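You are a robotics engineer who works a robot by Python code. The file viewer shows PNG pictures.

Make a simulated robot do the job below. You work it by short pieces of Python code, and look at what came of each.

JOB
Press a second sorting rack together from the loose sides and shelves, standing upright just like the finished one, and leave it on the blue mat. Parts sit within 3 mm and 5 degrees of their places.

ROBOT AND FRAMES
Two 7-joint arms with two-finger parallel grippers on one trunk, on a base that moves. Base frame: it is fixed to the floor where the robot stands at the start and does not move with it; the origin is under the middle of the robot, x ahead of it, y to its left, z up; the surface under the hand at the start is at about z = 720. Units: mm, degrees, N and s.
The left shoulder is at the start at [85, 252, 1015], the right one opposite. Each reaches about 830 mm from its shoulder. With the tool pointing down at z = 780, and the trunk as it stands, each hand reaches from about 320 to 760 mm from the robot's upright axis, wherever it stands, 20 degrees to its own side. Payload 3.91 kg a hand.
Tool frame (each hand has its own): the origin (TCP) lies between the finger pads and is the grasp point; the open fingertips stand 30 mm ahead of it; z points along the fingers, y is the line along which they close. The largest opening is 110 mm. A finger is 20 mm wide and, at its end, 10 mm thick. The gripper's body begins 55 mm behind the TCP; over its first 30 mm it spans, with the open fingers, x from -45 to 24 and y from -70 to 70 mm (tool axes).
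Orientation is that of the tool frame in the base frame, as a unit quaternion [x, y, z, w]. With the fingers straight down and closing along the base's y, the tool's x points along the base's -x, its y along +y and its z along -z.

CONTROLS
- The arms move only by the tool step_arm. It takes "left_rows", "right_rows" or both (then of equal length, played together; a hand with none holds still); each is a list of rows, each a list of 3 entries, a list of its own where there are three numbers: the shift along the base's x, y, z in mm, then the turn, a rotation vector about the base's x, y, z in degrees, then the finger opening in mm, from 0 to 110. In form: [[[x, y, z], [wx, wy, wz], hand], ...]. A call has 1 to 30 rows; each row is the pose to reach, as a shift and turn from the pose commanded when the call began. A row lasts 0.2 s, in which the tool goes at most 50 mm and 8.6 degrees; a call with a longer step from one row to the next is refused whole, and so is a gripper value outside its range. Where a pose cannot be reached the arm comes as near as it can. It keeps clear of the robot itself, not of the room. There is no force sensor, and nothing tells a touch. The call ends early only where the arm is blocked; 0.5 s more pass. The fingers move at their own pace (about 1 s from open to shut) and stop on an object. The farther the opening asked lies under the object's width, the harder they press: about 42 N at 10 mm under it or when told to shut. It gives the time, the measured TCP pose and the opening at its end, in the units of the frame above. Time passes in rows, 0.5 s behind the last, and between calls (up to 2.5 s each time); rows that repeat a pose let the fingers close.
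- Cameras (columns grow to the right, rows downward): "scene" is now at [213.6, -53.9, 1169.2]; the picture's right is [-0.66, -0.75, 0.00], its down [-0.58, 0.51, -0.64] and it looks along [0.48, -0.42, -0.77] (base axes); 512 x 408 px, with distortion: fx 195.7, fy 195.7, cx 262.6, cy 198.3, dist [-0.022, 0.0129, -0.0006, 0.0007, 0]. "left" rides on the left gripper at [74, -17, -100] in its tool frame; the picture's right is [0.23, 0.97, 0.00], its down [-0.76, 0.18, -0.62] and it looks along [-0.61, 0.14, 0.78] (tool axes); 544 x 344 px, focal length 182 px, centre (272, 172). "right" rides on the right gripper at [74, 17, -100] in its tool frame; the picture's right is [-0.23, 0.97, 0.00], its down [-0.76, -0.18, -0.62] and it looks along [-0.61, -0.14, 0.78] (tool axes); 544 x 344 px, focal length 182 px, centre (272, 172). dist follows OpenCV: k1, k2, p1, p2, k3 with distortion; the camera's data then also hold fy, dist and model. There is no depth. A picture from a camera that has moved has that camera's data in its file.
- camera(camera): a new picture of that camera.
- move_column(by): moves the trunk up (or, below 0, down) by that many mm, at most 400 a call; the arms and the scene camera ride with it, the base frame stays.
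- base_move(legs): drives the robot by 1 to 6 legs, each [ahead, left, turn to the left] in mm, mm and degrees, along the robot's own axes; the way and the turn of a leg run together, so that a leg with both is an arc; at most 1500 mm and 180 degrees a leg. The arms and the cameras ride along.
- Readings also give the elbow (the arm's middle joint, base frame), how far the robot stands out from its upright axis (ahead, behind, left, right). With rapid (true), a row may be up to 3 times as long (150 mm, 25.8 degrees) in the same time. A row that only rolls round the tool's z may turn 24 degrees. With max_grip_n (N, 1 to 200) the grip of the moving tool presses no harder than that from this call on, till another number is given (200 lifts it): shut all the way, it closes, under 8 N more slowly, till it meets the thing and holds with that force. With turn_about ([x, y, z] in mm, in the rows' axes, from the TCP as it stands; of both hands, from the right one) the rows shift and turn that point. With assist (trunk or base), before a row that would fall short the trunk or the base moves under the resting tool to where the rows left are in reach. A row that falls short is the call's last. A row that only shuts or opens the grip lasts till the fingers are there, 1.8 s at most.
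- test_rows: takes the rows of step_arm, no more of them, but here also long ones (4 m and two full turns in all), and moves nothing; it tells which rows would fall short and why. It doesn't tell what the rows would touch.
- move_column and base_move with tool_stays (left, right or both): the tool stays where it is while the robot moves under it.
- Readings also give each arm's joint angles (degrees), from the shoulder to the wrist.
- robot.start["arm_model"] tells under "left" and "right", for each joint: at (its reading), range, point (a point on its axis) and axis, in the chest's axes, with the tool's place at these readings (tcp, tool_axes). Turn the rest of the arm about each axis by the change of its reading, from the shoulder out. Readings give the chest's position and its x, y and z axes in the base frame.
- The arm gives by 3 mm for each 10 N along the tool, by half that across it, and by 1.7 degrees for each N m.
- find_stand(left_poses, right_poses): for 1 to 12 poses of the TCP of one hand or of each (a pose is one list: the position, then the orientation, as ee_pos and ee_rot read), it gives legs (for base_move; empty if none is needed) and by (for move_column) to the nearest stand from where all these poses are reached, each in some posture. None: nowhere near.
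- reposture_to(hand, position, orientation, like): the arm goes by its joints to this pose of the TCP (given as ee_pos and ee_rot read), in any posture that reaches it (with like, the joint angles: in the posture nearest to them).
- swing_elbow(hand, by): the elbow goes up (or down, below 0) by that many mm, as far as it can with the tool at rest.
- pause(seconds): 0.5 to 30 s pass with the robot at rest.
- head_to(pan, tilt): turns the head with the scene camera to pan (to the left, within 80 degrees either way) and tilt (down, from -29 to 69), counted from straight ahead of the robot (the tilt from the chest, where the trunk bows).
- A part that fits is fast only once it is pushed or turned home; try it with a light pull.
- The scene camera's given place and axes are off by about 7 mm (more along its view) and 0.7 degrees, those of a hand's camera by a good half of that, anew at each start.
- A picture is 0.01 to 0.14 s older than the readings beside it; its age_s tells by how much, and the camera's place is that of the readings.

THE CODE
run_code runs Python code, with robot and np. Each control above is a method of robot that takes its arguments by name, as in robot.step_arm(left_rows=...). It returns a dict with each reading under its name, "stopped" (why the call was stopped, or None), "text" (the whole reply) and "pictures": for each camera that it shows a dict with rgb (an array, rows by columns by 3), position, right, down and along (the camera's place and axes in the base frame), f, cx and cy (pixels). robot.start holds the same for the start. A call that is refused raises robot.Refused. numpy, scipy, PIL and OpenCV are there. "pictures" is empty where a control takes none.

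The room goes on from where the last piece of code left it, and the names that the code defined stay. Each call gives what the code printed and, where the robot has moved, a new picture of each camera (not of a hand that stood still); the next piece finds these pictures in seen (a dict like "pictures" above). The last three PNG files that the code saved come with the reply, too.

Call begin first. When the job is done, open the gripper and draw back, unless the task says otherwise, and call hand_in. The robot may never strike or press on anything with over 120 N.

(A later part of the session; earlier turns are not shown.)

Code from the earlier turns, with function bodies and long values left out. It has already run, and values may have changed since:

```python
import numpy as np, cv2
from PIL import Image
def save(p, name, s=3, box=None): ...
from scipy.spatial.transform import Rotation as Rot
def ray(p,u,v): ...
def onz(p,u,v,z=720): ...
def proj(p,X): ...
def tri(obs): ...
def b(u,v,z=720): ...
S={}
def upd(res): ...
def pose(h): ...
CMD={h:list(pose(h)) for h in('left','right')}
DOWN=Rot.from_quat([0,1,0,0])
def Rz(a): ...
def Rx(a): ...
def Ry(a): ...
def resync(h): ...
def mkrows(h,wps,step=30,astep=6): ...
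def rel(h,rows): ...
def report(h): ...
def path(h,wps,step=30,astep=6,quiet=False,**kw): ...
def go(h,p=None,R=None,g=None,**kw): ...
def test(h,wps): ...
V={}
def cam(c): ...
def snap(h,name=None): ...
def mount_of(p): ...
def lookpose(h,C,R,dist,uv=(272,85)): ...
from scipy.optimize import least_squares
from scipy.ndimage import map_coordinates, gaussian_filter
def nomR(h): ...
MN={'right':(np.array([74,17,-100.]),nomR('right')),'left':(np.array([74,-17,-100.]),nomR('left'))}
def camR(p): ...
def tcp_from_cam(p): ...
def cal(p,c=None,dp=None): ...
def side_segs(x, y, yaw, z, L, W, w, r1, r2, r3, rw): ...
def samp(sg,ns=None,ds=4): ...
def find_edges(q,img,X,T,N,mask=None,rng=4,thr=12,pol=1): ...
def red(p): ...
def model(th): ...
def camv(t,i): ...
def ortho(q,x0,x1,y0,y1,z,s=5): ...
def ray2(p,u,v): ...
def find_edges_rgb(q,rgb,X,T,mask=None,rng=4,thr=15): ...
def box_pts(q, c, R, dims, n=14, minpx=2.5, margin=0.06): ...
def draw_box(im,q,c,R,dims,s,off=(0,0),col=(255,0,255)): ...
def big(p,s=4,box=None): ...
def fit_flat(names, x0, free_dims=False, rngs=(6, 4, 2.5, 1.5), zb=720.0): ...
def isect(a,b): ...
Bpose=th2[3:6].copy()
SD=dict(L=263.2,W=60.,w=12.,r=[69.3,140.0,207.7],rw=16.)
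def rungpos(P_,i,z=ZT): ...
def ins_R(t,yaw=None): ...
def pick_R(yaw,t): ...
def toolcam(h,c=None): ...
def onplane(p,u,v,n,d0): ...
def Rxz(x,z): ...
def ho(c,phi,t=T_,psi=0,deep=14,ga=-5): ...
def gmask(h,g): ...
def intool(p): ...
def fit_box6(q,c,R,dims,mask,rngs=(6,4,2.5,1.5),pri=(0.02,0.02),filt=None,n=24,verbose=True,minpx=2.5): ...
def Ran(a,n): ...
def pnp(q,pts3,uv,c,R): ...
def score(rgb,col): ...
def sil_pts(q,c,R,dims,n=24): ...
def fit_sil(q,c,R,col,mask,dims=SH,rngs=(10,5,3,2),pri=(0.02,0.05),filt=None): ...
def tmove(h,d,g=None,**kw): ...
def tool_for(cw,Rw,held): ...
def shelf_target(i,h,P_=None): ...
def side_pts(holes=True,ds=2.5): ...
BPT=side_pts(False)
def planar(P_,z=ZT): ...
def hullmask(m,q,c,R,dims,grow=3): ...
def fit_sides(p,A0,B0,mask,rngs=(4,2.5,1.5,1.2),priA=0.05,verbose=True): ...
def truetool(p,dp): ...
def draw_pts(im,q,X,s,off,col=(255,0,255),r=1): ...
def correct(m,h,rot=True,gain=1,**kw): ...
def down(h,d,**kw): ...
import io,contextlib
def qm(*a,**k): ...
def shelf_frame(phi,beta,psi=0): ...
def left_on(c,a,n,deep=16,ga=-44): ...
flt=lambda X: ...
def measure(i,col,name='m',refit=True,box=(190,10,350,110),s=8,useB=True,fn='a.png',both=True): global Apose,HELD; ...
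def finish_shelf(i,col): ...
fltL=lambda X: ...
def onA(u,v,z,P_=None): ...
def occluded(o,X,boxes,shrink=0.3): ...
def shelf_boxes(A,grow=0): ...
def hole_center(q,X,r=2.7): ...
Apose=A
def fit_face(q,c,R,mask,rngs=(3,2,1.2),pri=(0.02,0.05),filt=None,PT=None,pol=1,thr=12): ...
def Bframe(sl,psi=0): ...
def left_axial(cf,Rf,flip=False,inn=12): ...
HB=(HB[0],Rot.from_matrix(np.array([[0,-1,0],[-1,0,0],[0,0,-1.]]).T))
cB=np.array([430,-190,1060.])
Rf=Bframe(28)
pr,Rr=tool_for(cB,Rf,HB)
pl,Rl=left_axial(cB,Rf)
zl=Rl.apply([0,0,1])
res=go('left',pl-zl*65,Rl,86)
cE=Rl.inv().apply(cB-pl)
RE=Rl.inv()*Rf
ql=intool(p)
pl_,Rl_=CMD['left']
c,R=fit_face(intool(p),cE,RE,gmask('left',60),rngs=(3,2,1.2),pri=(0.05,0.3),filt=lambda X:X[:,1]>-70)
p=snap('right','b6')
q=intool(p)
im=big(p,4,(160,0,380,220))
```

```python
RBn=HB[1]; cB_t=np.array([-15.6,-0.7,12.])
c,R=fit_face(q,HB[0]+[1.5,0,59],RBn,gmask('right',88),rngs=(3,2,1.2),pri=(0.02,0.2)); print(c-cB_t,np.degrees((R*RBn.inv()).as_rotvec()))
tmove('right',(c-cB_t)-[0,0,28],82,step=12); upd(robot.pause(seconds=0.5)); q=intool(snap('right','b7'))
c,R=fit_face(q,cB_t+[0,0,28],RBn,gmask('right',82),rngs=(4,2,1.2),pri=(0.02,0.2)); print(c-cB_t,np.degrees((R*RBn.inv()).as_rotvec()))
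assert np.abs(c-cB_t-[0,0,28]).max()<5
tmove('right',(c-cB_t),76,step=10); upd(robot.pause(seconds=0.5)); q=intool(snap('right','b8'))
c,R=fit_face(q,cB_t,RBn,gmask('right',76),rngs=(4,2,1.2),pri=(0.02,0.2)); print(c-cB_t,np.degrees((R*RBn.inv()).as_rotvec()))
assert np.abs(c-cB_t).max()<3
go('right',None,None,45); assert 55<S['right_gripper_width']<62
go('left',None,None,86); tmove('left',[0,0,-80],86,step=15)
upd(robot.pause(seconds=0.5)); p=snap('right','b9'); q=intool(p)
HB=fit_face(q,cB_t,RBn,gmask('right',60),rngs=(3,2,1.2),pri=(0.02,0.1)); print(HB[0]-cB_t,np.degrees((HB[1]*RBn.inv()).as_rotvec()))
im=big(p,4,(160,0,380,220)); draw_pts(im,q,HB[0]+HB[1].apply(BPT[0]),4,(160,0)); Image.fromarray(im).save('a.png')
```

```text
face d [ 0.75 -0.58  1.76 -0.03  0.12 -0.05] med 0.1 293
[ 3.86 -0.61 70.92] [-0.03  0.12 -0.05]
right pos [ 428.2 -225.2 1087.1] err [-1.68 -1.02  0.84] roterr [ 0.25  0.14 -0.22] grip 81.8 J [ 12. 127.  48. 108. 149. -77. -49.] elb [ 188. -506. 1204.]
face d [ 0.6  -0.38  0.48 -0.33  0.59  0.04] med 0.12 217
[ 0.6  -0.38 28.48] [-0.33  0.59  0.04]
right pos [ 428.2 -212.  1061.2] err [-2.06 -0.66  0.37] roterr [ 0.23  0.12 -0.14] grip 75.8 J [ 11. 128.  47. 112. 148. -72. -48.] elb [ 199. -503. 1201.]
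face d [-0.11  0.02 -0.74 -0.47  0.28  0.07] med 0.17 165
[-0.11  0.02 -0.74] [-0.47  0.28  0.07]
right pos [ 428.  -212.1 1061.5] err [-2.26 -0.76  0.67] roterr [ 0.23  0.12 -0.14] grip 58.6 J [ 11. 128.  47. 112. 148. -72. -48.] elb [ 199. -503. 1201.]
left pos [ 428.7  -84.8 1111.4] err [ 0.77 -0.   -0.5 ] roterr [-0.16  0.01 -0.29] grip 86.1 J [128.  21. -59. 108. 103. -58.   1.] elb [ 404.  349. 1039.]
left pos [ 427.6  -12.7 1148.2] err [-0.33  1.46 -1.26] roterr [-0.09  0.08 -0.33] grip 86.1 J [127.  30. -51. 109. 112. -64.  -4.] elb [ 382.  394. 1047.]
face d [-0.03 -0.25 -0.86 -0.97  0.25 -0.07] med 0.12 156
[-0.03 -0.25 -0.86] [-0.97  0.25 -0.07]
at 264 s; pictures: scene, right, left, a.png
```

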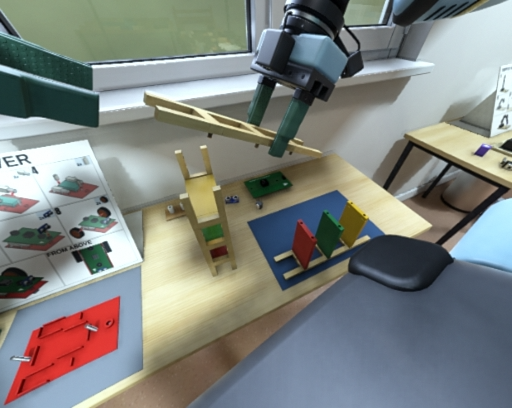

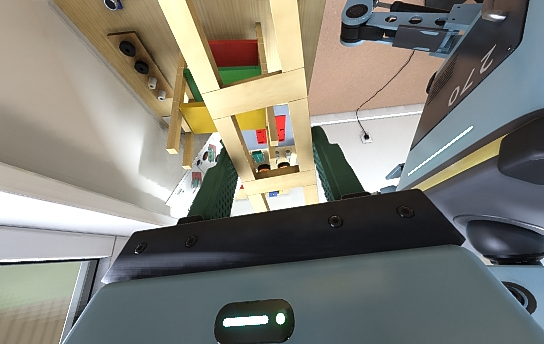

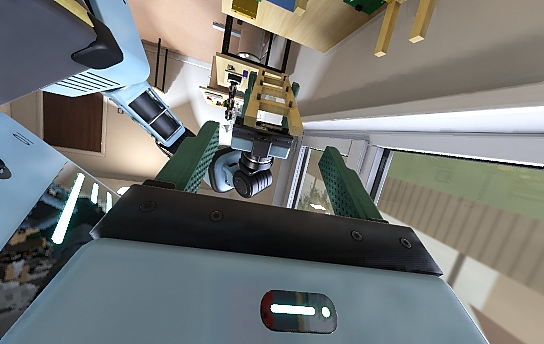

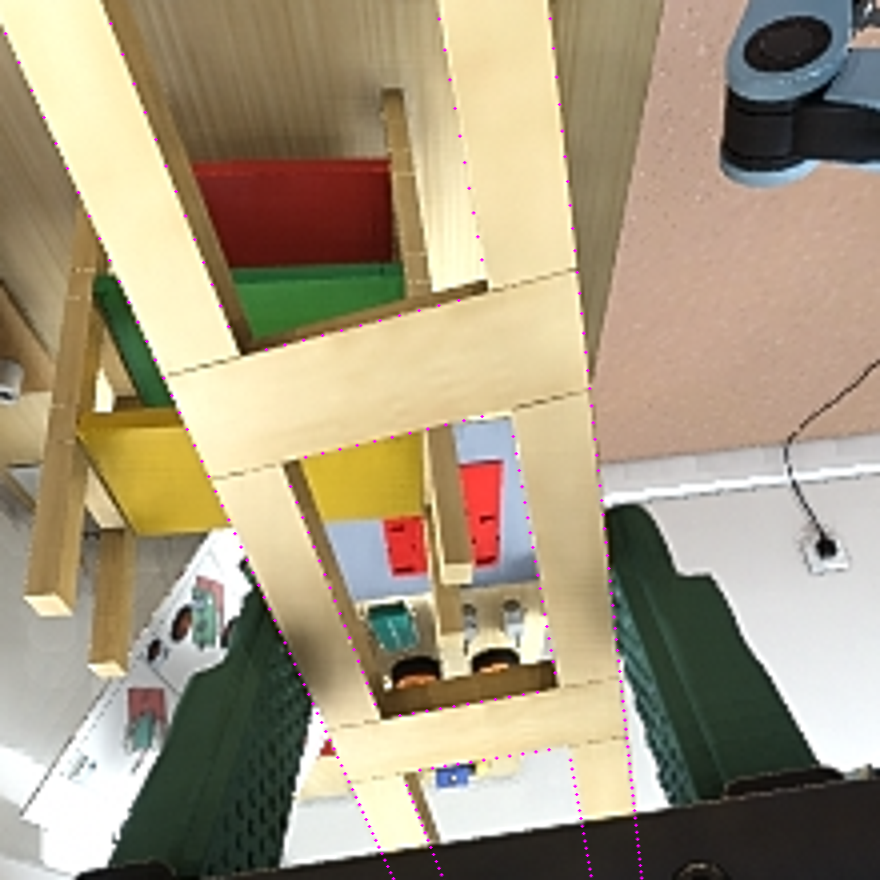

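```python
go('left',[400,130,1140],None,86,quiet=True)
RB=Rz(Apose[2]+90)*DOWN
path('right',[([440,-380,1010],None),(onA(116,100,915),RB)]); upd(robot.pause(seconds=0.5))
p=snap('right','b10'); q=intool(p)
HB=fit_face(q,HB[0],HB[1],gmask('right',60),rngs=(2,1.2,1.2),pri=(0.02,0.05)); print(HB[0]-cB_t,np.degrees((HB[1]*RBn.inv()).as_rotvec()))
im=big(p,4,(160,0,460,220)); draw_pts(im,q,HB[0]+HB[1].apply(BPT[0]),4,(160,0)); Image.fromarray(im).save('a.png')
go('right',onA(116,0,910)+[2,1,0],RB,step=15); upd(robot.pause(seconds=0.5)); p=snap('right','b11'); save(p,'b.png',4,(160,0,380,220))
```

```text
right pos [ 441.3 -374.1  912.5] err [-1.24 -2.42 -2.5 ] roterr [0.09 0.07 0.03] grip 58.6 J [  7. 118.  30. 117. 112. -78. -42.] elb [ 186. -538. 1153.]
face d [ 0.07  0.09 -0.09  0.11  0.01  0.01] med 0.1 181
[ 0.04 -0.16 -0.95] [-0.86  0.26 -0.06]
right pos [ 346.4 -353.1  909.6] err [ 0.39  0.48 -0.4 ] roterr [ 0.16 -0.01  0.03] grip 58.6 J [ 24. 103.  24. 137. 108. -89. -30.] elb [ 128. -574. 1096.]
at 271 s; pictures: scene, right, left, a.png, b.png
```

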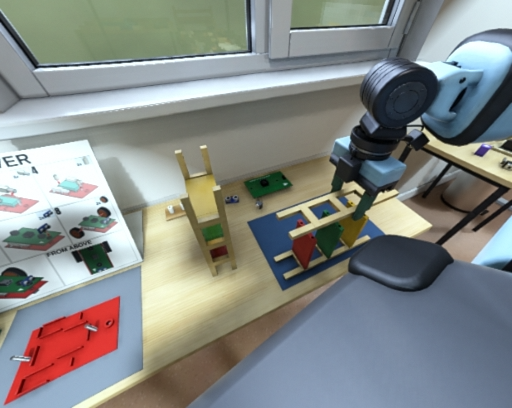

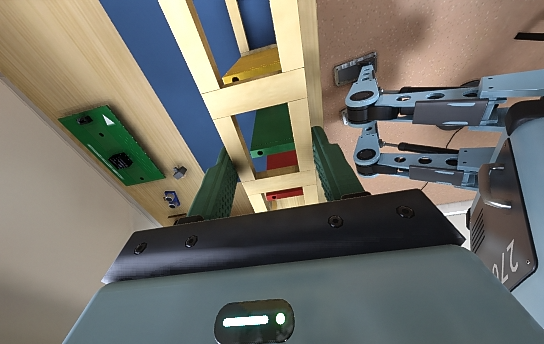

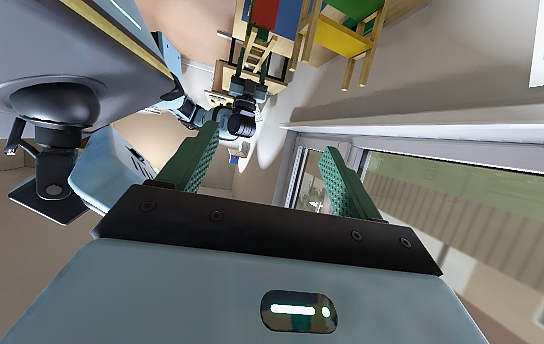

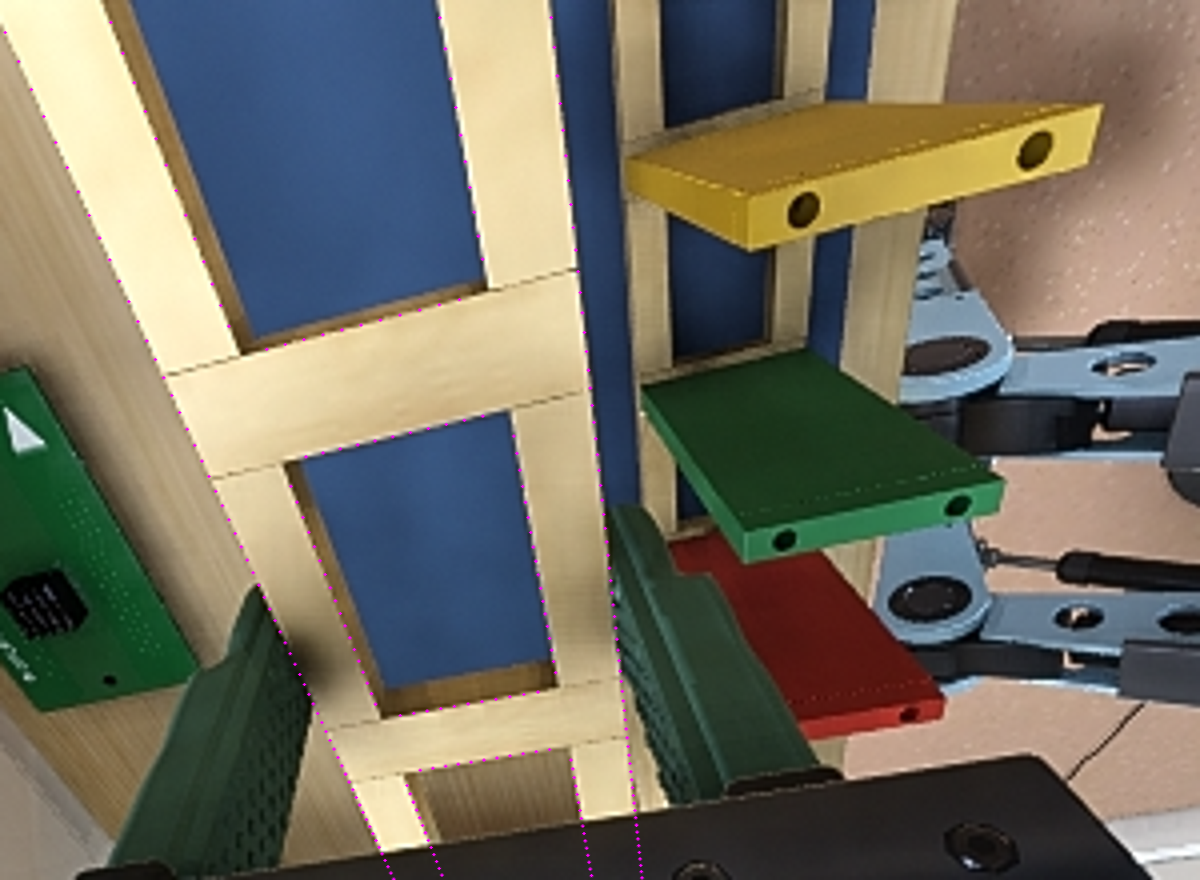

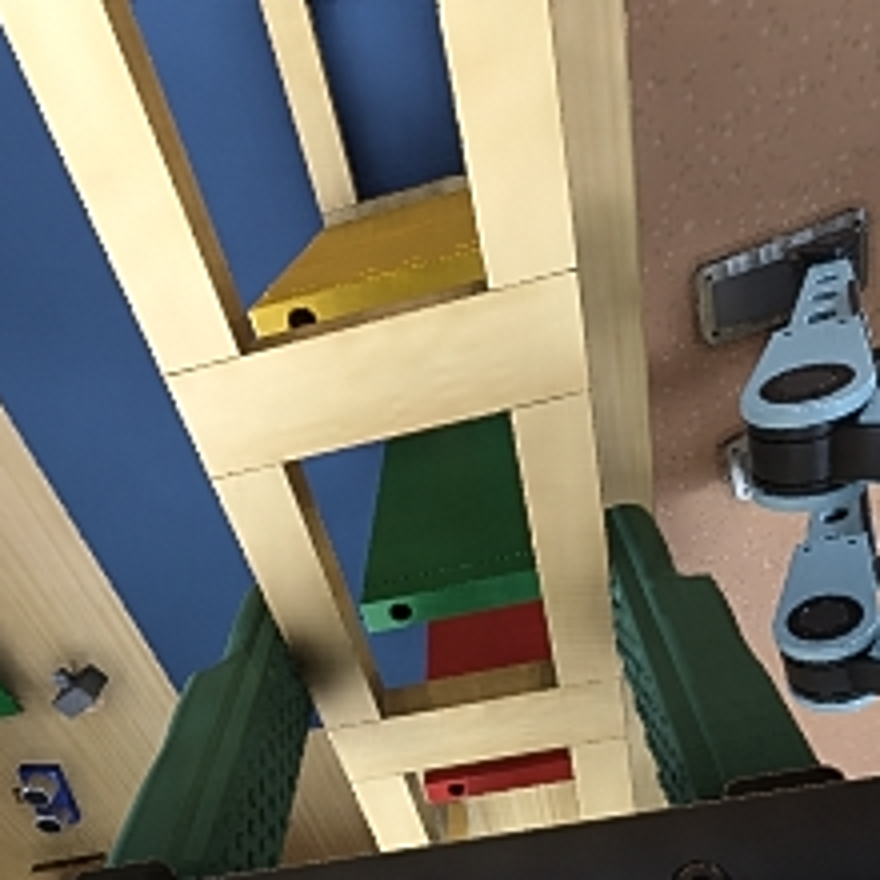

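```python
def side_boxes(c,R,grow=0):
    # c: centre of the top face
    bs=[(c+R.apply([s*24,0,-5]),R,np.array([12,SD['L'],10.])+grow) for s in(-1,1)]
    return bs+[(c+R.apply([0,r-SD['L']/2,-5]),R,np.array([60,16,10.])+grow) for r in SD['r']]
def asm(x):
    # x: A(3), 3 x (tilt across, tilt along [mm at the top], yaw), mat(x,y,yaw,Ln,Lm), shelf length, thickness
    A=x[:3]; RA=Rz(A[2]); out=[]
    for j in range(3):
        ta,tl,yw=x[3+3*j:6+3*j]; Rl=RA*Rot.from_rotvec([-tl/120,ta/120,np.radians(yw)])*Ran([0,0,-1],[0,-1,0])
        out.append((rungpos(A,j)-Rl.apply([x[17]/2,0,0]),Rl,np.array([x[17],60,x[18]])))
    return out
an=np.radians(np.arange(0,360,30)); CS=np.stack([0*an,np.cos(an),np.sin(an)],1); TG=np.stack([0*an,-np.sin(an),np.cos(an)],1)
lin=np.linspace(-.47,.47,40)
MU=np.vstack([np.c_[lin,0*lin+s/2,0*lin] for s in(-1,1)]+[np.c_[0*lin+s/2,lin,0*lin] for s in(-1,1)]); MT=np.vstack([np.tile([1,0,0],(80,1)),np.tile([0,1,0],(80,1))]).astype(float)
MNn=np.vstack([np.tile([0,-s,0],(40,1)) for s in(-1,1)]+[np.tile([-s,0,0],(40,1)) for s in(-1,1)]).astype(float)
def gfun(kind,j,U):
    def f(x):
        if kind=='A': c,R=planar(x[:3]); return c+R.apply(U)
        if kind=='M': return np.array([x[12],x[13],721.5])+Rz(x[14]).apply(U*[x[15],x[16],0])
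        c,R,d=asm(x)[j]
        return c+R.apply(U*d) if kind=='S' else c+R.apply(U+[-d[0]/2,0,0])
    return f
def collect(p,q,x,mask,extra,rng):
    sb=asm(x); o=q['position']; E=[]; rd=red(p); mx=gaussian_filter(p['rgb'].astype(float).max(2),0.5)
    grown=[(c,R,d+3) for c,R,d in sb]; ca,Ra=planar(x[:3])
    def add(kind,j,U,ok,e,n):
        if ok.sum(): E.append((gfun(kind,j,U[ok]),e[ok],n[ok]))
    X=ca+Ra.apply(BPT[0]); ok,e,n=find_edges(q,rd,X,Ra.apply(BPT[1]),Ra.apply(BPT[2]),mask,rng,14); add('A',0,BPT[0],ok&~occluded(o,X+[0,0,.01],grown+extra),e,n)
    X=gfun('M',0,MU)(x); Rm=Rz(x[14]); ok,e,n=find_edges(q,rd,X,Rm.apply(MT),Rm.apply(MNn),mask,rng+0.5,25); add('M',0,MU,ok&~occluded(o,X,grown+extra+side_boxes(ca,Ra,4)),e,n)
    for j,(c,R,d) in enumerate(sb):
        oth=[g for k,g in enumerate(grown) if k!=j]+extra
        U,T=box_pts(q,c,R,d,24,2.5); X=c+R.apply(U*d); ok,e,n=find_edges_rgb(q,p['rgb'],X,R.apply(T),mask,rng,20); add('S',j,U,ok&~occluded(o,X,oth)&(U[:,0]<0.49),e,n)
        if o[2]>c[2]+80:
            U=np.vstack([CS*2.68+[0,s*20,0] for s in(-1,1)]); X=gfun('H',j,U)(x); ok,e,n=find_edges(q,mx,X,R.apply(np.vstack([TG,TG]))*.3,-R.apply(np.vstack([CS,CS]))*.3,mask,min(rng,1.5),15); add('H',j,U,ok&~occluded(o,X,oth),e,n)
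    return E
HB=fit_face(intool(V['b10']),HB[0],RBn,gmask('right',60),rngs=(2,1.2,1.2),pri=(0.02,np.array([6,0.05,0.5]))); print(HB[0]-cB_t,np.degrees((HB[1]*RBn.inv()).as_rotvec()))
def heldB(p,dp):
    t,Rt=truetool(p,dp); return t+Rt.apply(HB[0]),Rt*HB[1]
vs=['t1','t2','t3','b10','b11']
x=np.r_[Apose,np.zeros(9),403.5,-369.5,-9.6,218.5,340,120,8.4,np.zeros(6*len(vs))]
for rng in(4,2.5,1.5,1.2):
    EE=[]
    for i,k in enumerate(vs):
        p=V[k]; dp=x[19+6*i:25+6*i]; q=cal(p,None,dp)
        extra=side_boxes(*heldB(p,dp),3) if k[0]=='b' else side_boxes(*planar(Bpose),4)
        EE.append(collect(p,q,x,gmask('right',p['grip']),extra,rng))
    def f(x):
        out=[]
        for i,(k,E) in enumerate(zip(vs,EE)):
            q=cal(V[k],None,x[19+6*i:25+6*i]); out+=[((proj(q,g(x))-e)*n).sum(1) for g,e,n in E]
        return np.concatenate(out+[(x[19:].reshape(-1,6)/[.7,.7,.7,.12,.12,.12]).ravel()*0.3,(x[17:19]-[120,8.4])*0.2,(x[12:17]-[403.5,-369.5,-9.6,218.5,340])*0.01])
    sol=least_squares(f,x,loss='soft_l1',f_scale=0.3,max_nfev=12); x=sol.x
    print(x[:19],np.median(np.abs(sol.fun)).round(3),[sum(len(e[1]) for e in E) for E in EE])
XA=x[:19].copy(); print(x[19:].reshape(-1,6))
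```

```text
face d [-0.06  0.05  0.11 -0.03  0.15 -0.06] med 0.1 183
[-0.02 -0.11 -0.84] [-0.03  0.15 -0.06]
[ 346.78 -339.41   -9.82    0.68    0.2    -0.07   -0.23   -0.07    0.09    0.35    0.43    0.32  405.09 -370.13   -9.63  219.47  339.07  118.93    8.85] 0.115 [449, 461, 429, 460, 227]
[ 346.73 -339.42   -9.81    0.7     0.15   -0.06   -0.13   -0.14    0.05    0.43    0.43    0.37  405.04 -370.08   -9.63  219.49  339.17  119.07    8.85] 0.105 [453, 485, 430, 460, 214]
[ 346.71 -339.4    -9.8     0.71    0.12   -0.02   -0.12   -0.14    0.01    0.46    0.42    0.34  405.04 -370.05   -9.63  219.54  339.24  119.15    8.89] 0.104 [451, 484, 431, 459, 223]
[ 346.64 -339.4    -9.81    0.77    0.13    0.     -0.07   -0.11    0.02    0.5     0.43    0.4   404.95 -370.05   -9.63  219.54  339.27  119.21    8.91] 0.102 [447, 483, 427, 453, 225]
[[ 0.46  0.61  0.31  0.03 -0.02 -0.03]
 [-0.47  0.56  0.31  0.03 -0.11  0.02]
 [ 0.85 -0.35  0.04 -0.2  -0.04 -0.02]
 [-0.21 -0.63 -0.79 -0.05  0.17  0.13]
 [-0.37 -0.11 -0.45  0.09 -0.06 -0.02]]
at 271 s; pictures: none, as the robot has not moved
```

```python
PEG=9.0
def measB(name='mb',fn='a.png',refit=False,rngs=(3,1.5,1.2)):
    global XA,HB
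    p=snap('right',name); y=np.zeros(9)
    if refit: 
        with contextlib.redirect_stdout(io.StringIO()): HB=fit_face(intool(p),HB[0],HB[1],gmask('right',60),rngs=(1.5,1.2),pri=(0.3,np.array([10,1,3.])))
    xx=lambda y:np.r_[XA[:3]+y[6:],XA[3:]]
    for rng in rngs:
        q=cal(p,None,y[:6]); E=collect(p,q,xx(y),gmask('right',p['grip']),side_boxes(*heldB(p,y[:6]),3),rng)
        def f(y):
            q=cal(p,None,y[:6]); return np.concatenate([((proj(q,g(xx(y)))-e)*n).sum(1) for g,e,n in E]+[y[:6]/[.7,.7,.7,.12,.12,.12]*0.3,y[6:]*[.3,.3,.6]])
        sol=least_squares(f,y,loss='soft_l1',f_scale=0.3,max_nfev=15); y=sol.x
    x=xx(y); c,R=heldB(p,y[:6]); RA=Rz(x[2]); D=[]; Q=[]
    for j,(cs,Rs,d) in enumerate(asm(x)):
        for s in(-1,1):
            peg=c+R.apply([s*20,SD['r'][j]-SD['L']/2,-10-PEG]); hs=[cs+Rs.apply([-d[0]/2,k*20,0]) for k in(-1,1)]
            h=min(hs,key=lambda h:np.linalg.norm(h-peg)); D.append(RA.inv().apply(peg-h)); Q.append(peg)
    D=np.array(D); rot=RA.inv().apply(np.degrees((R*RA.inv()).as_rotvec())); L_=np.array([[s*20,SD['r'][j]-139] for j in range(3) for s in(-1,1)])
    rot[2]=np.degrees((L_[:,0]*D[:,1]-L_[:,1]*D[:,0]).sum()/(L_**2).sum())
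    t,Rt=truetool(p,y[:6])
    print('B off',D.mean(0),'rot',rot,'| up',D[:,2].round(1),'| dp',y[:6],'dA',y[6:],'| tool-cmd',t-CMD['right'][0],'n',sum(len(e[1]) for e in E),'held',HB[0]-cB_t)
    q=cal(p,None,y[:6]); im=big(p,4,(160,0,380,220))
    for g,e,n in E: draw_pts(im,q,g(x),4,(160,0))
    draw_pts(im,q,c+R.apply(BPT[0]),4,(160,0),(255,0,0)); Image.fromarray(im).save(fn)
    return dict(off=D.mean(0),D=D,rot=rot,t=t,piv=np.mean(Q,0),RA=RA,x=x,c=c,R=R)
def corrB(m,h,rot=True,gain=1,**kw):
    RA=m['RA']; p,R=CMD['right']; dR=Rot.from_rotvec(-np.radians(RA.apply(m['rot']))) if rot else Rot.identity()
    d=RA.apply([-m['off'][0]*gain,-m['off'][1]*gain,h-m['off'][2]]); arm=m['t']-m['piv']
    return go('right',p+d+dR.apply(arm)-arm,dR*R,step=6,quiet=True,**kw)
m=measB(); corrB(m,12); upd(robot.pause(seconds=0.5)); m=measB(); corrB(m,5); upd(robot.pause(seconds=0.5)); m=measB()
```

```text
B off [ 1.93  1.78 29.38] rot [ 0.18  0.03 -0.2 ] | up [29.  29.3 29.4 29.4 29.5 29.7] | dp [-0.87  0.05 -0.43  0.08 -0.14  0.02] dA [-0.36  0.14  0.1 ] | tool-cmd [-0.61  0.45  0.63] n 227 held [-0.02 -0.11 -0.84]
B off [-2.46  0.25 11.94] rot [-0.28  0.21 -0.21] | up [12.2 12.3 12.  11.8 11.6 11.6] | dp [-0.15 -0.3   0.31  0.09 -0.2  -0.05] dA [-0.35  0.92  0.13] | tool-cmd [-2.92  2.02  0.68] n 168 held [-0.02 -0.11 -0.84]
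B off [ 1.98 -0.65  3.59] rot [ 0.12  0.02 -0.17] | up [3.3 3.6 3.6 3.6 3.7 3.8] | dp [ 0.73 -0.1  -0.15  0.06 -0.12  0.02] dA [0.02 0.   0.1 ] | tool-cmd [-0.79  0.09 -0.77] n 147 held [-0.02 -0.11 -0.84]
at 273 s; pictures: scene, right, a.png
```

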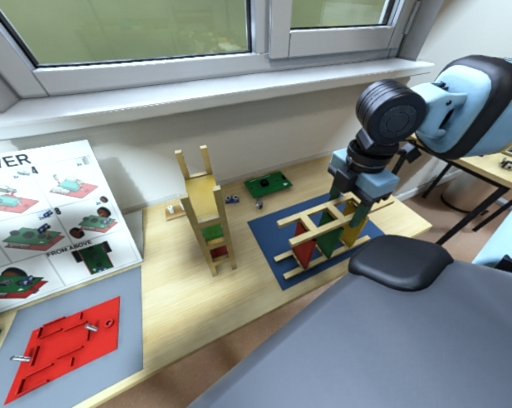

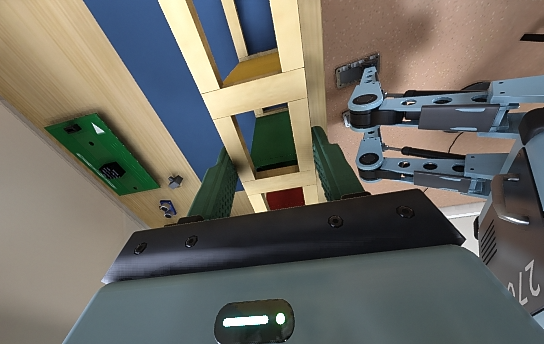

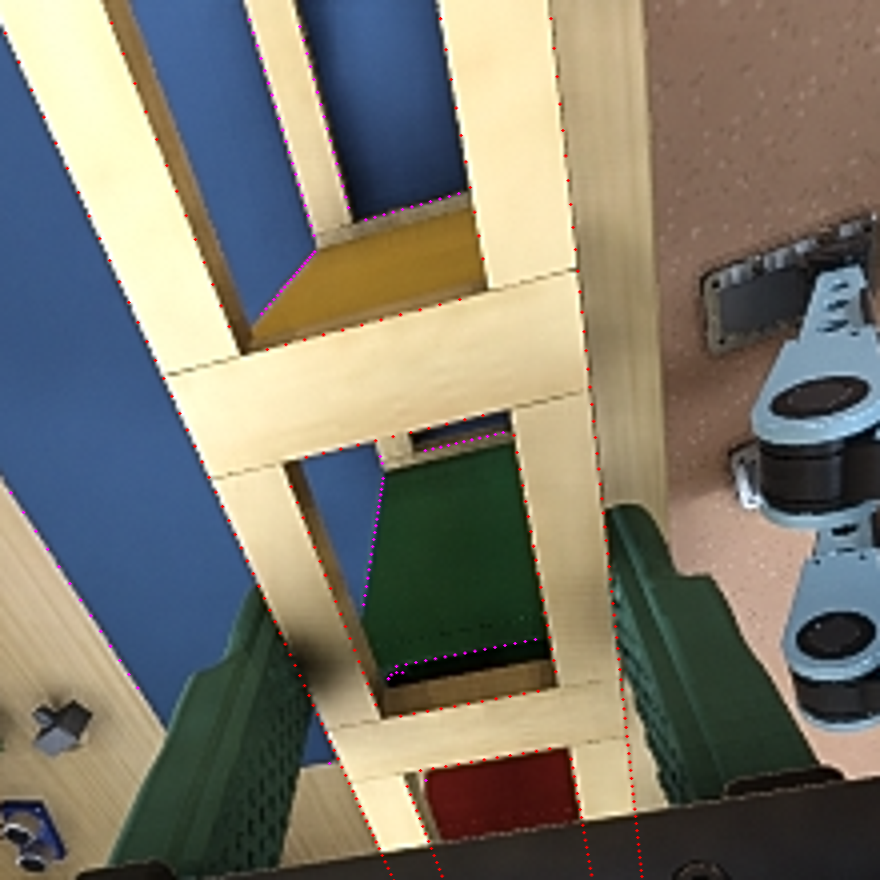

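```python
for k in range(6):
    corrB(m,3.0,rot=False,gain=0.5); upd(robot.pause(seconds=0.5)); m=measB()
    if np.hypot(*m['off'][:2])<0.35: break
```

```text
B off [ 0.75 -1.15  3.37] rot [ 0.19  0.05 -0.17] | up [3.  3.3 3.4 3.3 3.5 3.7] | dp [ 1.67 -0.41 -0.16  0.2  -0.02  0.06] dA [0.2  0.3  0.13] | tool-cmd [-0.97 -0.43 -0.43] n 145 held [-0.02 -0.11 -0.84]
B off [0.33 0.16 3.32] rot [ 0.17  0.08 -0.15] | up [3.  3.2 3.4 3.3 3.5 3.6] | dp [ 0.19  0.05 -0.54  0.06 -0.   -0.03] dA [ 0.22 -0.14  0.11] | tool-cmd [-0.85 -0.13 -0.1 ] n 143 held [-0.02 -0.11 -0.84]
B off [0.31 0.12 3.36] rot [ 0.19  0.08 -0.14] | up [3.  3.2 3.4 3.3 3.5 3.6] | dp [ 0.15  0.06 -0.52  0.07 -0.01 -0.02] dA [ 0.19 -0.07  0.12] | tool-cmd [-0.72 -0.06  0.25] n 141 held [-0.02 -0.11 -0.84]
at 276 s; pictures: scene, a.png
```

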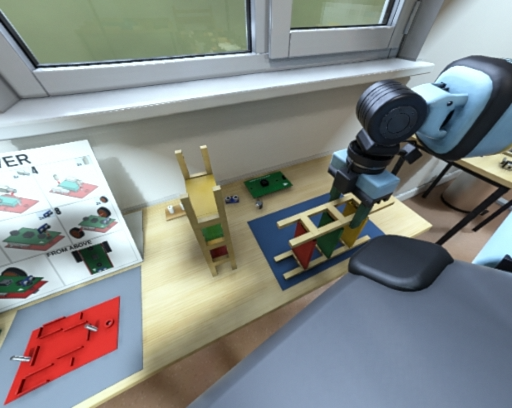

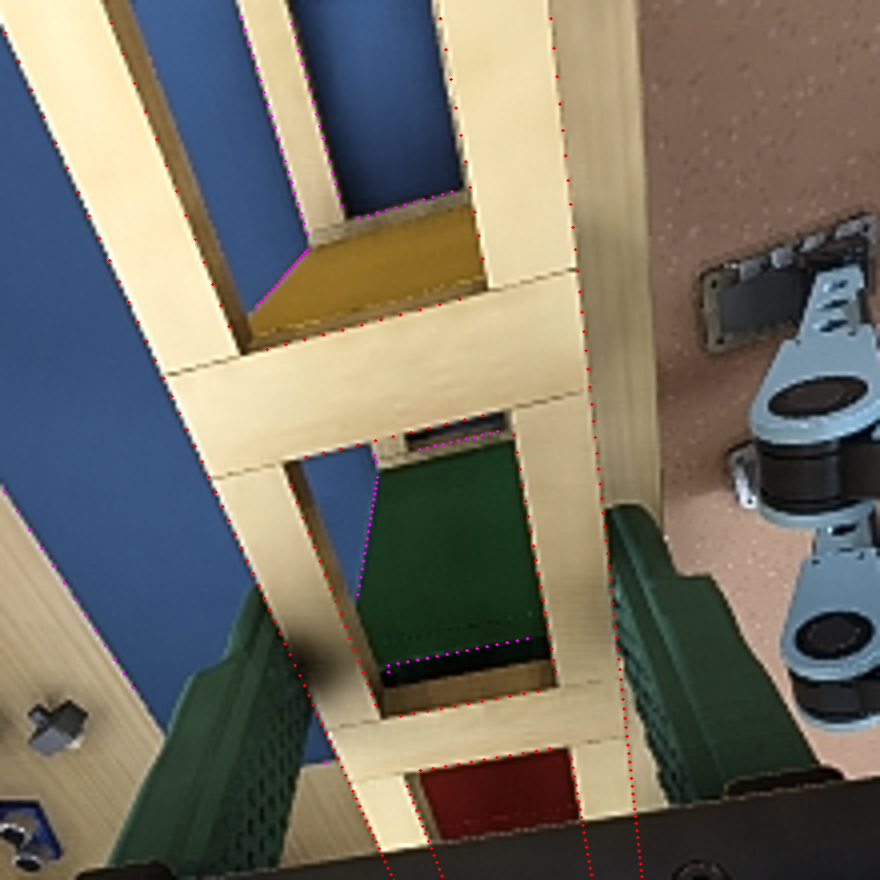

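```python
corrB(m,1.0,rot=False,gain=0.5); upd(robot.pause(seconds=0.5)); m=measB()
if np.hypot(*m['off'][:2])<0.7:
    corrB(m,-1.5,rot=False,gain=0.4); upd(robot.pause(seconds=0.5)); m=measB()
    down('right',2); upd(robot.pause(seconds=0.5)); m=measB()
```

```text
B off [ 1.2  -0.31  0.15] rot [ 0.14  0.07 -0.15] | up [-0.1  0.1  0.2  0.1  0.3  0.4] | dp [ 1.03 -0.65 -0.36  0.06 -0.02  0.  ] dA [0.25 0.36 0.08] | tool-cmd [ 0.3  -0.14 -0.58] n 142 held [-0.02 -0.11 -0.84]
at 277 s; pictures: scene, right, a.png
```

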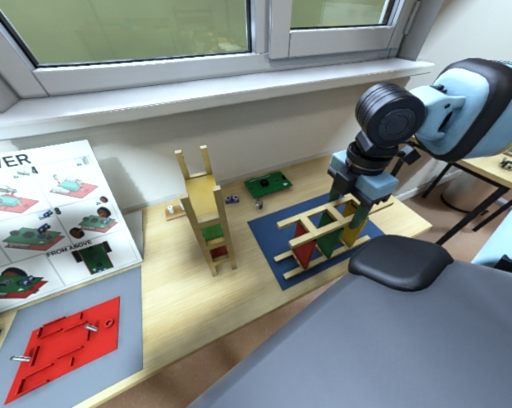

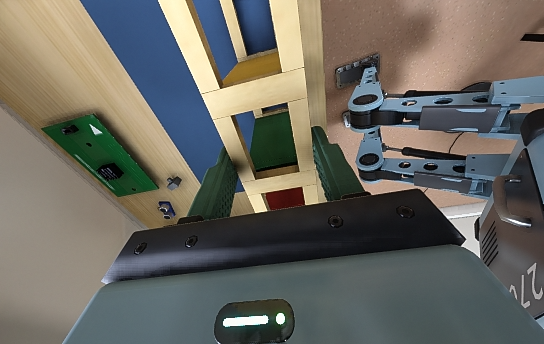

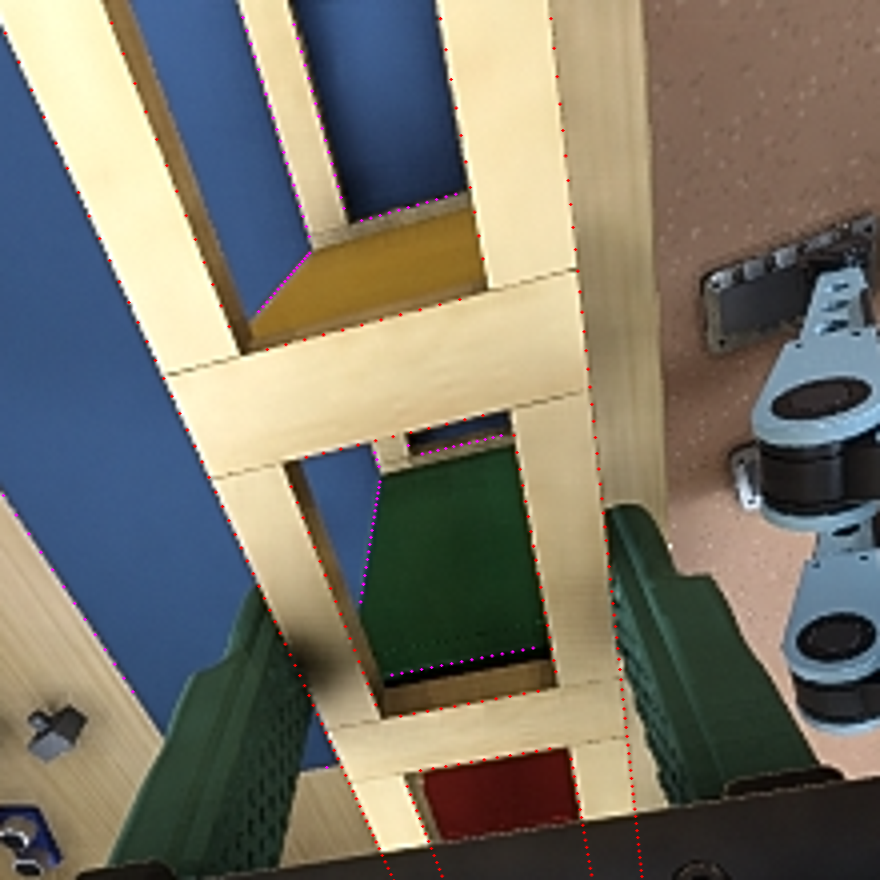

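```python
for k in range(5):
    corrB(m,0.2,rot=False,gain=0.55); upd(robot.pause(seconds=0.5)); m=measB()
    if np.hypot(*m['off'][:2])<0.4: break
if np.hypot(*m['off'][:2])<0.6:
    corrB(m,-1.3,rot=False,gain=0.4); upd(robot.pause(seconds=0.5)); m=measB()
    down('right',1.5); upd(robot.pause(seconds=0.5)); m=measB()
```

```text
B off [0.32 0.09 1.1 ] rot [ 0.19  0.06 -0.15] | up [0.8 1.  1.1 1.1 1.3 1.4] | dp [ 0.66 -0.55 -2.05  0.02 -0.02 -0.  ] dA [0.25 0.54 0.13] | tool-cmd [0.11 0.26 0.3 ] n 139 held [-0.02 -0.11 -0.84]
B off [-0.28  0.43 -1.16] rot [ 0.21  0.05 -0.13] | up [-1.5 -1.3 -1.1 -1.2 -1.  -0.8] | dp [ 0.28 -0.42  0.56  0.1  -0.03 -0.02] dA [0.33 0.31 0.09] | tool-cmd [-0.22  0.48  0.44] n 137 held [-0.02 -0.11 -0.84]
B off [-0.38  0.17 -2.02] rot [ 0.79 -0.2  -0.14] | up [-3.2 -2.8 -2.1 -1.9 -1.2 -0.9] | dp [ 0.17 -0.17 -0.22  0.15 -0.01 -0.  ] dA [0.1  0.27 0.22] | tool-cmd [-0.73 -0.08  0.84] n 133 held [-0.02 -0.11 -0.84]
at 280 s; pictures: scene, a.png
```

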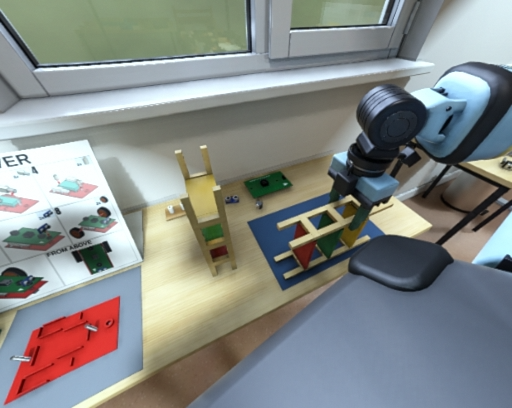

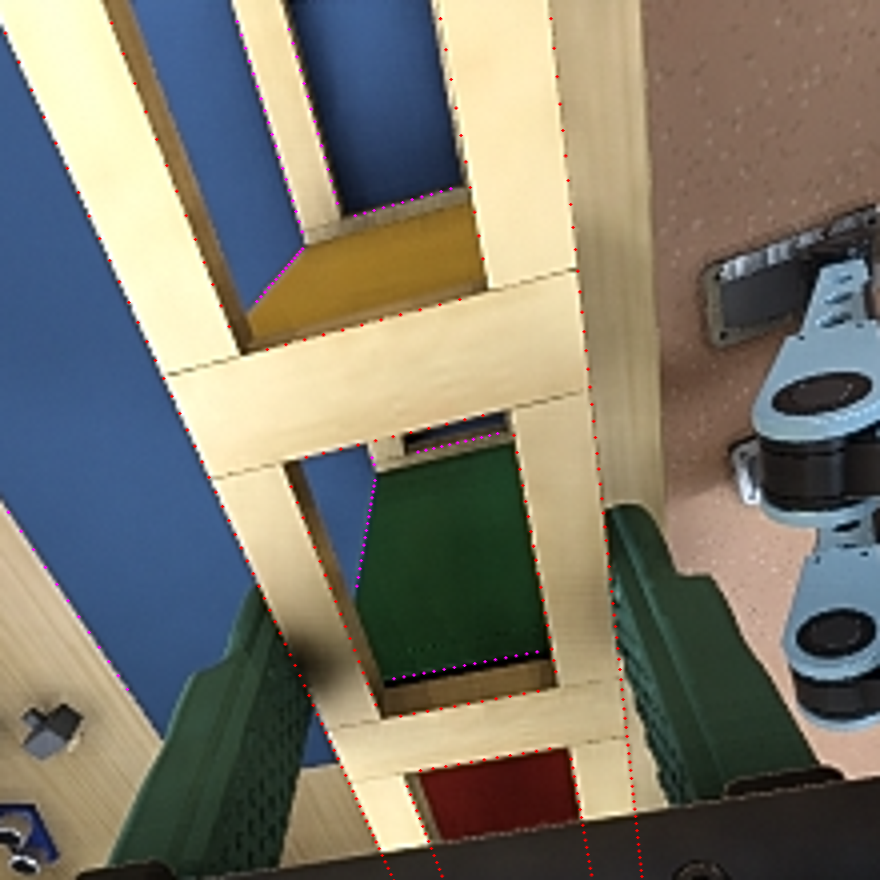

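```python
Rv=Rz(-75)*Ry(-52)*DOWN
for pv in([320,-130,900],[320,-150,890],[330,-110,900]):
    print(pv,'cam',np.array(pv)+Rv.apply([74,-17,-100]),'wrist',np.array(pv)+Rv.apply([0,0,-190]),'tip',np.array(pv)+Rv.apply([0,0,30]))
    test('left',[([340,60,1050],Rv),([320,-20,950],Rv),(pv,Rv)])
    t,Rm=MN['left']; M=(Rv*Rm).as_matrix(); qq=dict(position=np.array(pv)+Rv.apply(t),right=M[:,0],down=M[:,1],along=M[:,2],f=181.7,cx=272,cy=172)
    print(proj(qq,[onA(r,-20,855) for r in SD['r']]))
report('left')
```

```text
[320, -130, 900] cam [271.39 -14.28 903.25] wrist [ 281.25   14.62 1016.98] tip [ 326.12 -152.83  881.53]
left hand would fall short: row 2, 3 (row 2: joint 4 at its end (1 is at the shoulder); short by 98.0 mm and 0.0 degrees; another posture of the arm reaches the last pose; with assist the robot looks for a place from which the rows are in reach)
[[223.32 139.61]
 [236.21 137.36]
 [254.21 134.22]]
[320, -150, 890] cam [271.39 -34.28 893.25] wrist [ 281.25   -5.38 1006.98] tip [ 326.12 -172.83  871.53]
left hand would fall short: row 2, 3 (row 2: joint 4 at its end (1 is at the shoulder); short by 98.0 mm and 0.0 degrees; another posture of the arm reaches the last pose; with assist the robot looks for a place from which the rows are in reach)
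[[223.85 143.7 ]
 [237.66 142.14]
 [257.41 139.9 ]]
[330, -110, 900] cam [281.39   5.72 903.25] wrist [ 291.25   34.62 1016.98] tip [ 336.12 -132.83  881.53]
left hand would fall short: row 2, 3 (row 2: joint 4 at its end (1 is at the shoulder); short by 98.0 mm and 0.0 degrees; another posture of the arm reaches the last pose; with assist the robot looks for a place from which the rows are in reach)
[[217.21 139.4 ]
 [228.42 137.21]
 [243.79 134.21]]
left pos [ 400.2  130.7 1138.7] err [ 0.2  0.7 -1.3] roterr [-0.23  0.03 -0.11] grip 86.1 J [117.  51. -37. 117. 127. -73. -13.] elb [ 312.  497. 1011.]
at 280 s; pictures: scene
```

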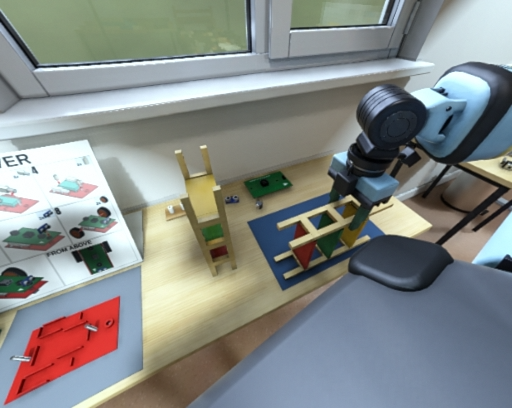

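```python
RA=m['RA']; p0,R0=CMD['right']; piv=onA(69.3,0,852)+(p0-m['t'])
def about(p,R,piv,rv):
    dR=Rot.from_rotvec(np.radians(RA.apply(rv))); return piv+dR.apply(p-piv),dR*R
p1,R1=about(p0,R0,piv,[-0.9,0,0]); p1=p1-[0,0,0.7]
go('right',p1,R1,quiet=True); upd(robot.pause(seconds=0.5)); m=measB()
if m['D'][4:,2].mean()>-2:
    w=[]
    for a in(0.4,-0.4,0.4,-0.4,0):
        pp,RR=about(p1,R1,piv,[0,0,a]); w+=[(pp,RR),(pp,RR)]
    path('right',w,quiet=True); m=measB()
```

```text
B off [-0.5   0.3  -2.32] rot [ 0.07 -0.22 -0.14] | up [-2.6 -2.2 -2.4 -2.3 -2.4 -2.1] | dp [ 1.13 -1.15 -0.32  0.22  0.19  0.  ] dA [0.12 0.09 0.34] | tool-cmd [-0.8  -0.16  2.26] n 123 held [-0.02 -0.11 -0.84]
at 281 s; pictures: scene, a.png
```

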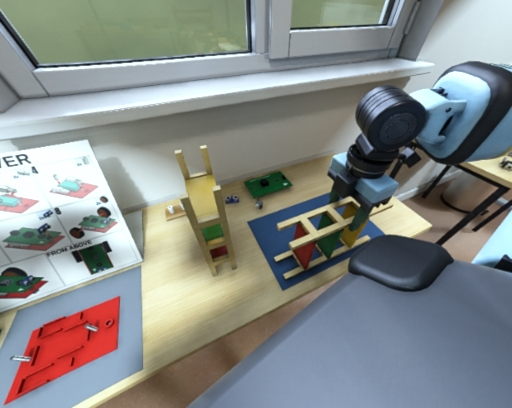

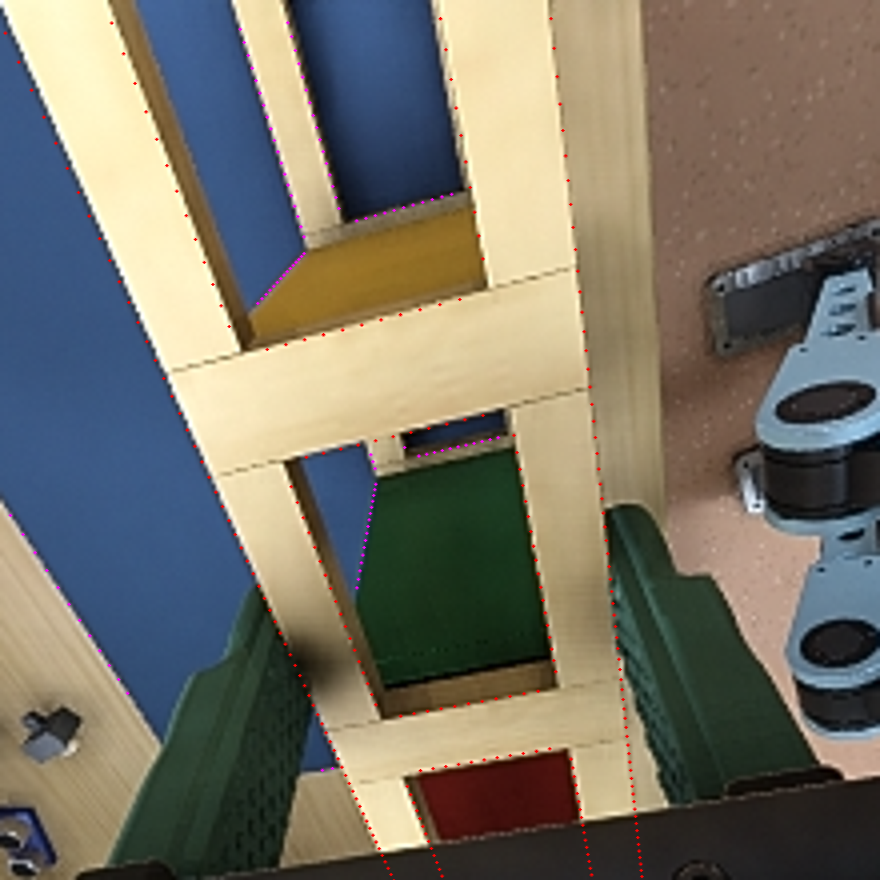

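```python
HB0=HB
def refitB():
    global HB
    p=snap('right','mb'); HB=fit_face(intool(p),HB[0],HB[1],gmask('right',60),rngs=(3,1.5,1.2),pri=(0.1,np.array([10,0.05,2.]))); print('  inhand',HB[0]-cB_t,np.degrees((HB[1]*RBn.inv()).as_rotvec()))
refitB(); m=measB(); print(m['D'])
save(cam('scene'),'b.png',8,(270,170,400,290))
```

```text
face d [ 0.05 -0.08 -0.34 -0.   -1.31  0.03] med 0.1 174
  inhand [ 0.03 -0.18 -1.18] [-0.03 -1.16 -0.03]
B off [-0.5   0.42 -2.72] rot [ 1.59 -0.3  -0.11] | up [-4.9 -4.4 -2.8 -2.6 -1.  -0.6] | dp [ 1.39 -1.64 -1.32  0.41  0.07  0.12] dA [ 0.52 -0.05  0.39] | tool-cmd [-0.54 -0.66  1.26] n 138 held [ 0.03 -0.18 -1.18]
[[-0.85  0.47 -4.89]
 [-0.85  0.47 -4.42]
 [-0.03  0.69 -2.78]
 [-0.03  0.67 -2.6 ]
 [-0.61  0.25 -0.99]
 [-0.61 -0.02 -0.62]]
at 281 s; pictures: a.png, b.png
```

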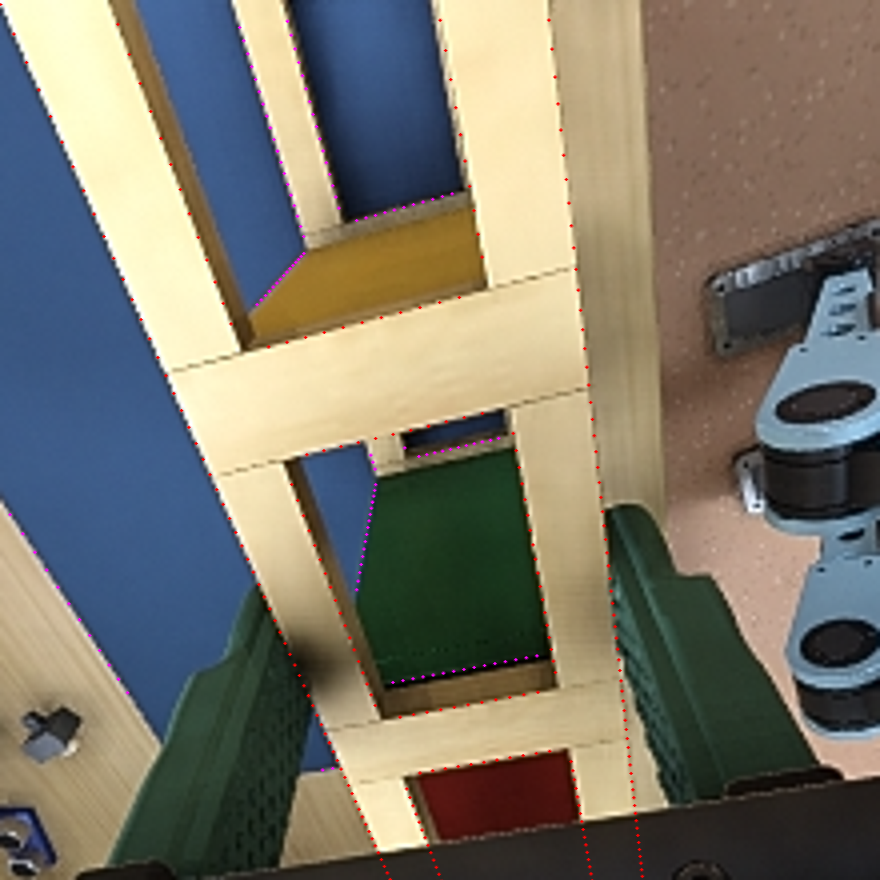

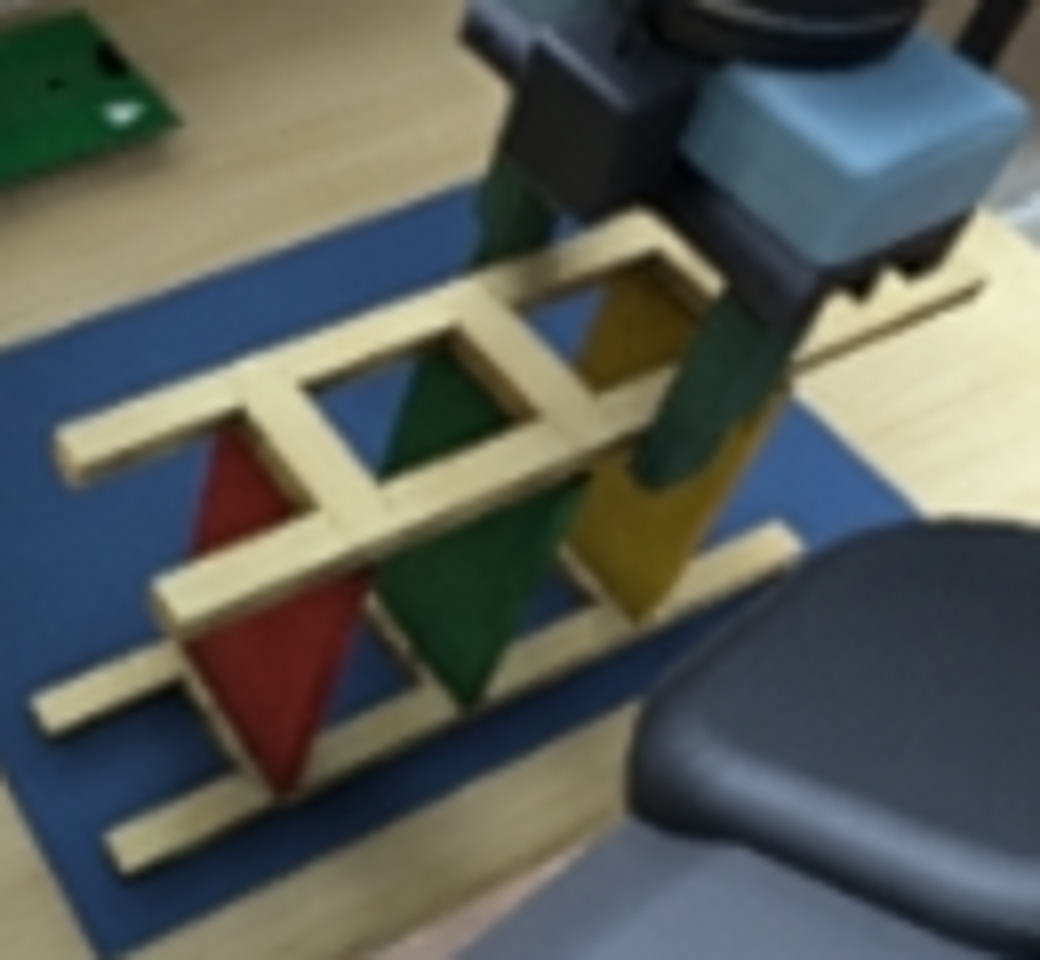

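```python
go('right',CMD['right'][0]+[0,0,1.0],None,quiet=True)
go('right',None,None,84); go('right',CMD['right'][0]+[0,0,45],None,84,step=10); upd(robot.pause(seconds=0.5)); p=snap('right','rel1')
Apose=XA[:3].copy()
Rv=ins_R(32)
def camat(cp,R): return np.array(cp)-R.apply(MN['right'][0])
pv=camat(onA(115,92,857),Rv); print(pv,Rz(Apose[2]).inv().apply(pv-onA(0,0,0)))
test('right',[(onA(100,115,930),RB),(pv+[0,0,40],Rv),(pv,Rv)])
path('right',[(onA(110,115,935),RB,20),(pv+[0,0,50],Rv,20),(pv,Rv,20)]); upd(robot.pause(seconds=0.5)); p=snap('right','side1')
print(proj(cal(p),[onA(SD['r'][2],s*20,856) for s in(-1,1)]))
save(p,'a.png',6,(330,20,544,170))
```

```text
right pos [ 342.  -354.3  877.9] err [-2.   -0.29  0.19] roterr [ 0.33 -0.02 -0.38] grip 83.7 J [ 21. 101.  20. 139. 102. -86. -28.] elb [ 130. -575. 1080.]
right pos [ 343.  -355.7  924. ] err [-1.   -1.69  1.29] roterr [ 0.26  0.07 -0.38] grip 83.7 J [ 26. 103.  24. 137. 110. -91. -30.] elb [ 123. -572. 1100.]
[ 472.34 -252.11  866.76] [109.   239.02 866.76]
every row is in reach
right pos [ 472.  -254.1  868.6] err [-0.34 -1.99  1.84] roterr [-0.01  0.23  0.2 ] grip 19.7 J [-23. 107.  43. 114. 153. -42. -80.] elb [ 195. -564. 1061.]
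[[560.33  95.12]
 [455.12 116.52]]
at 288 s; pictures: scene, right, a.png
```

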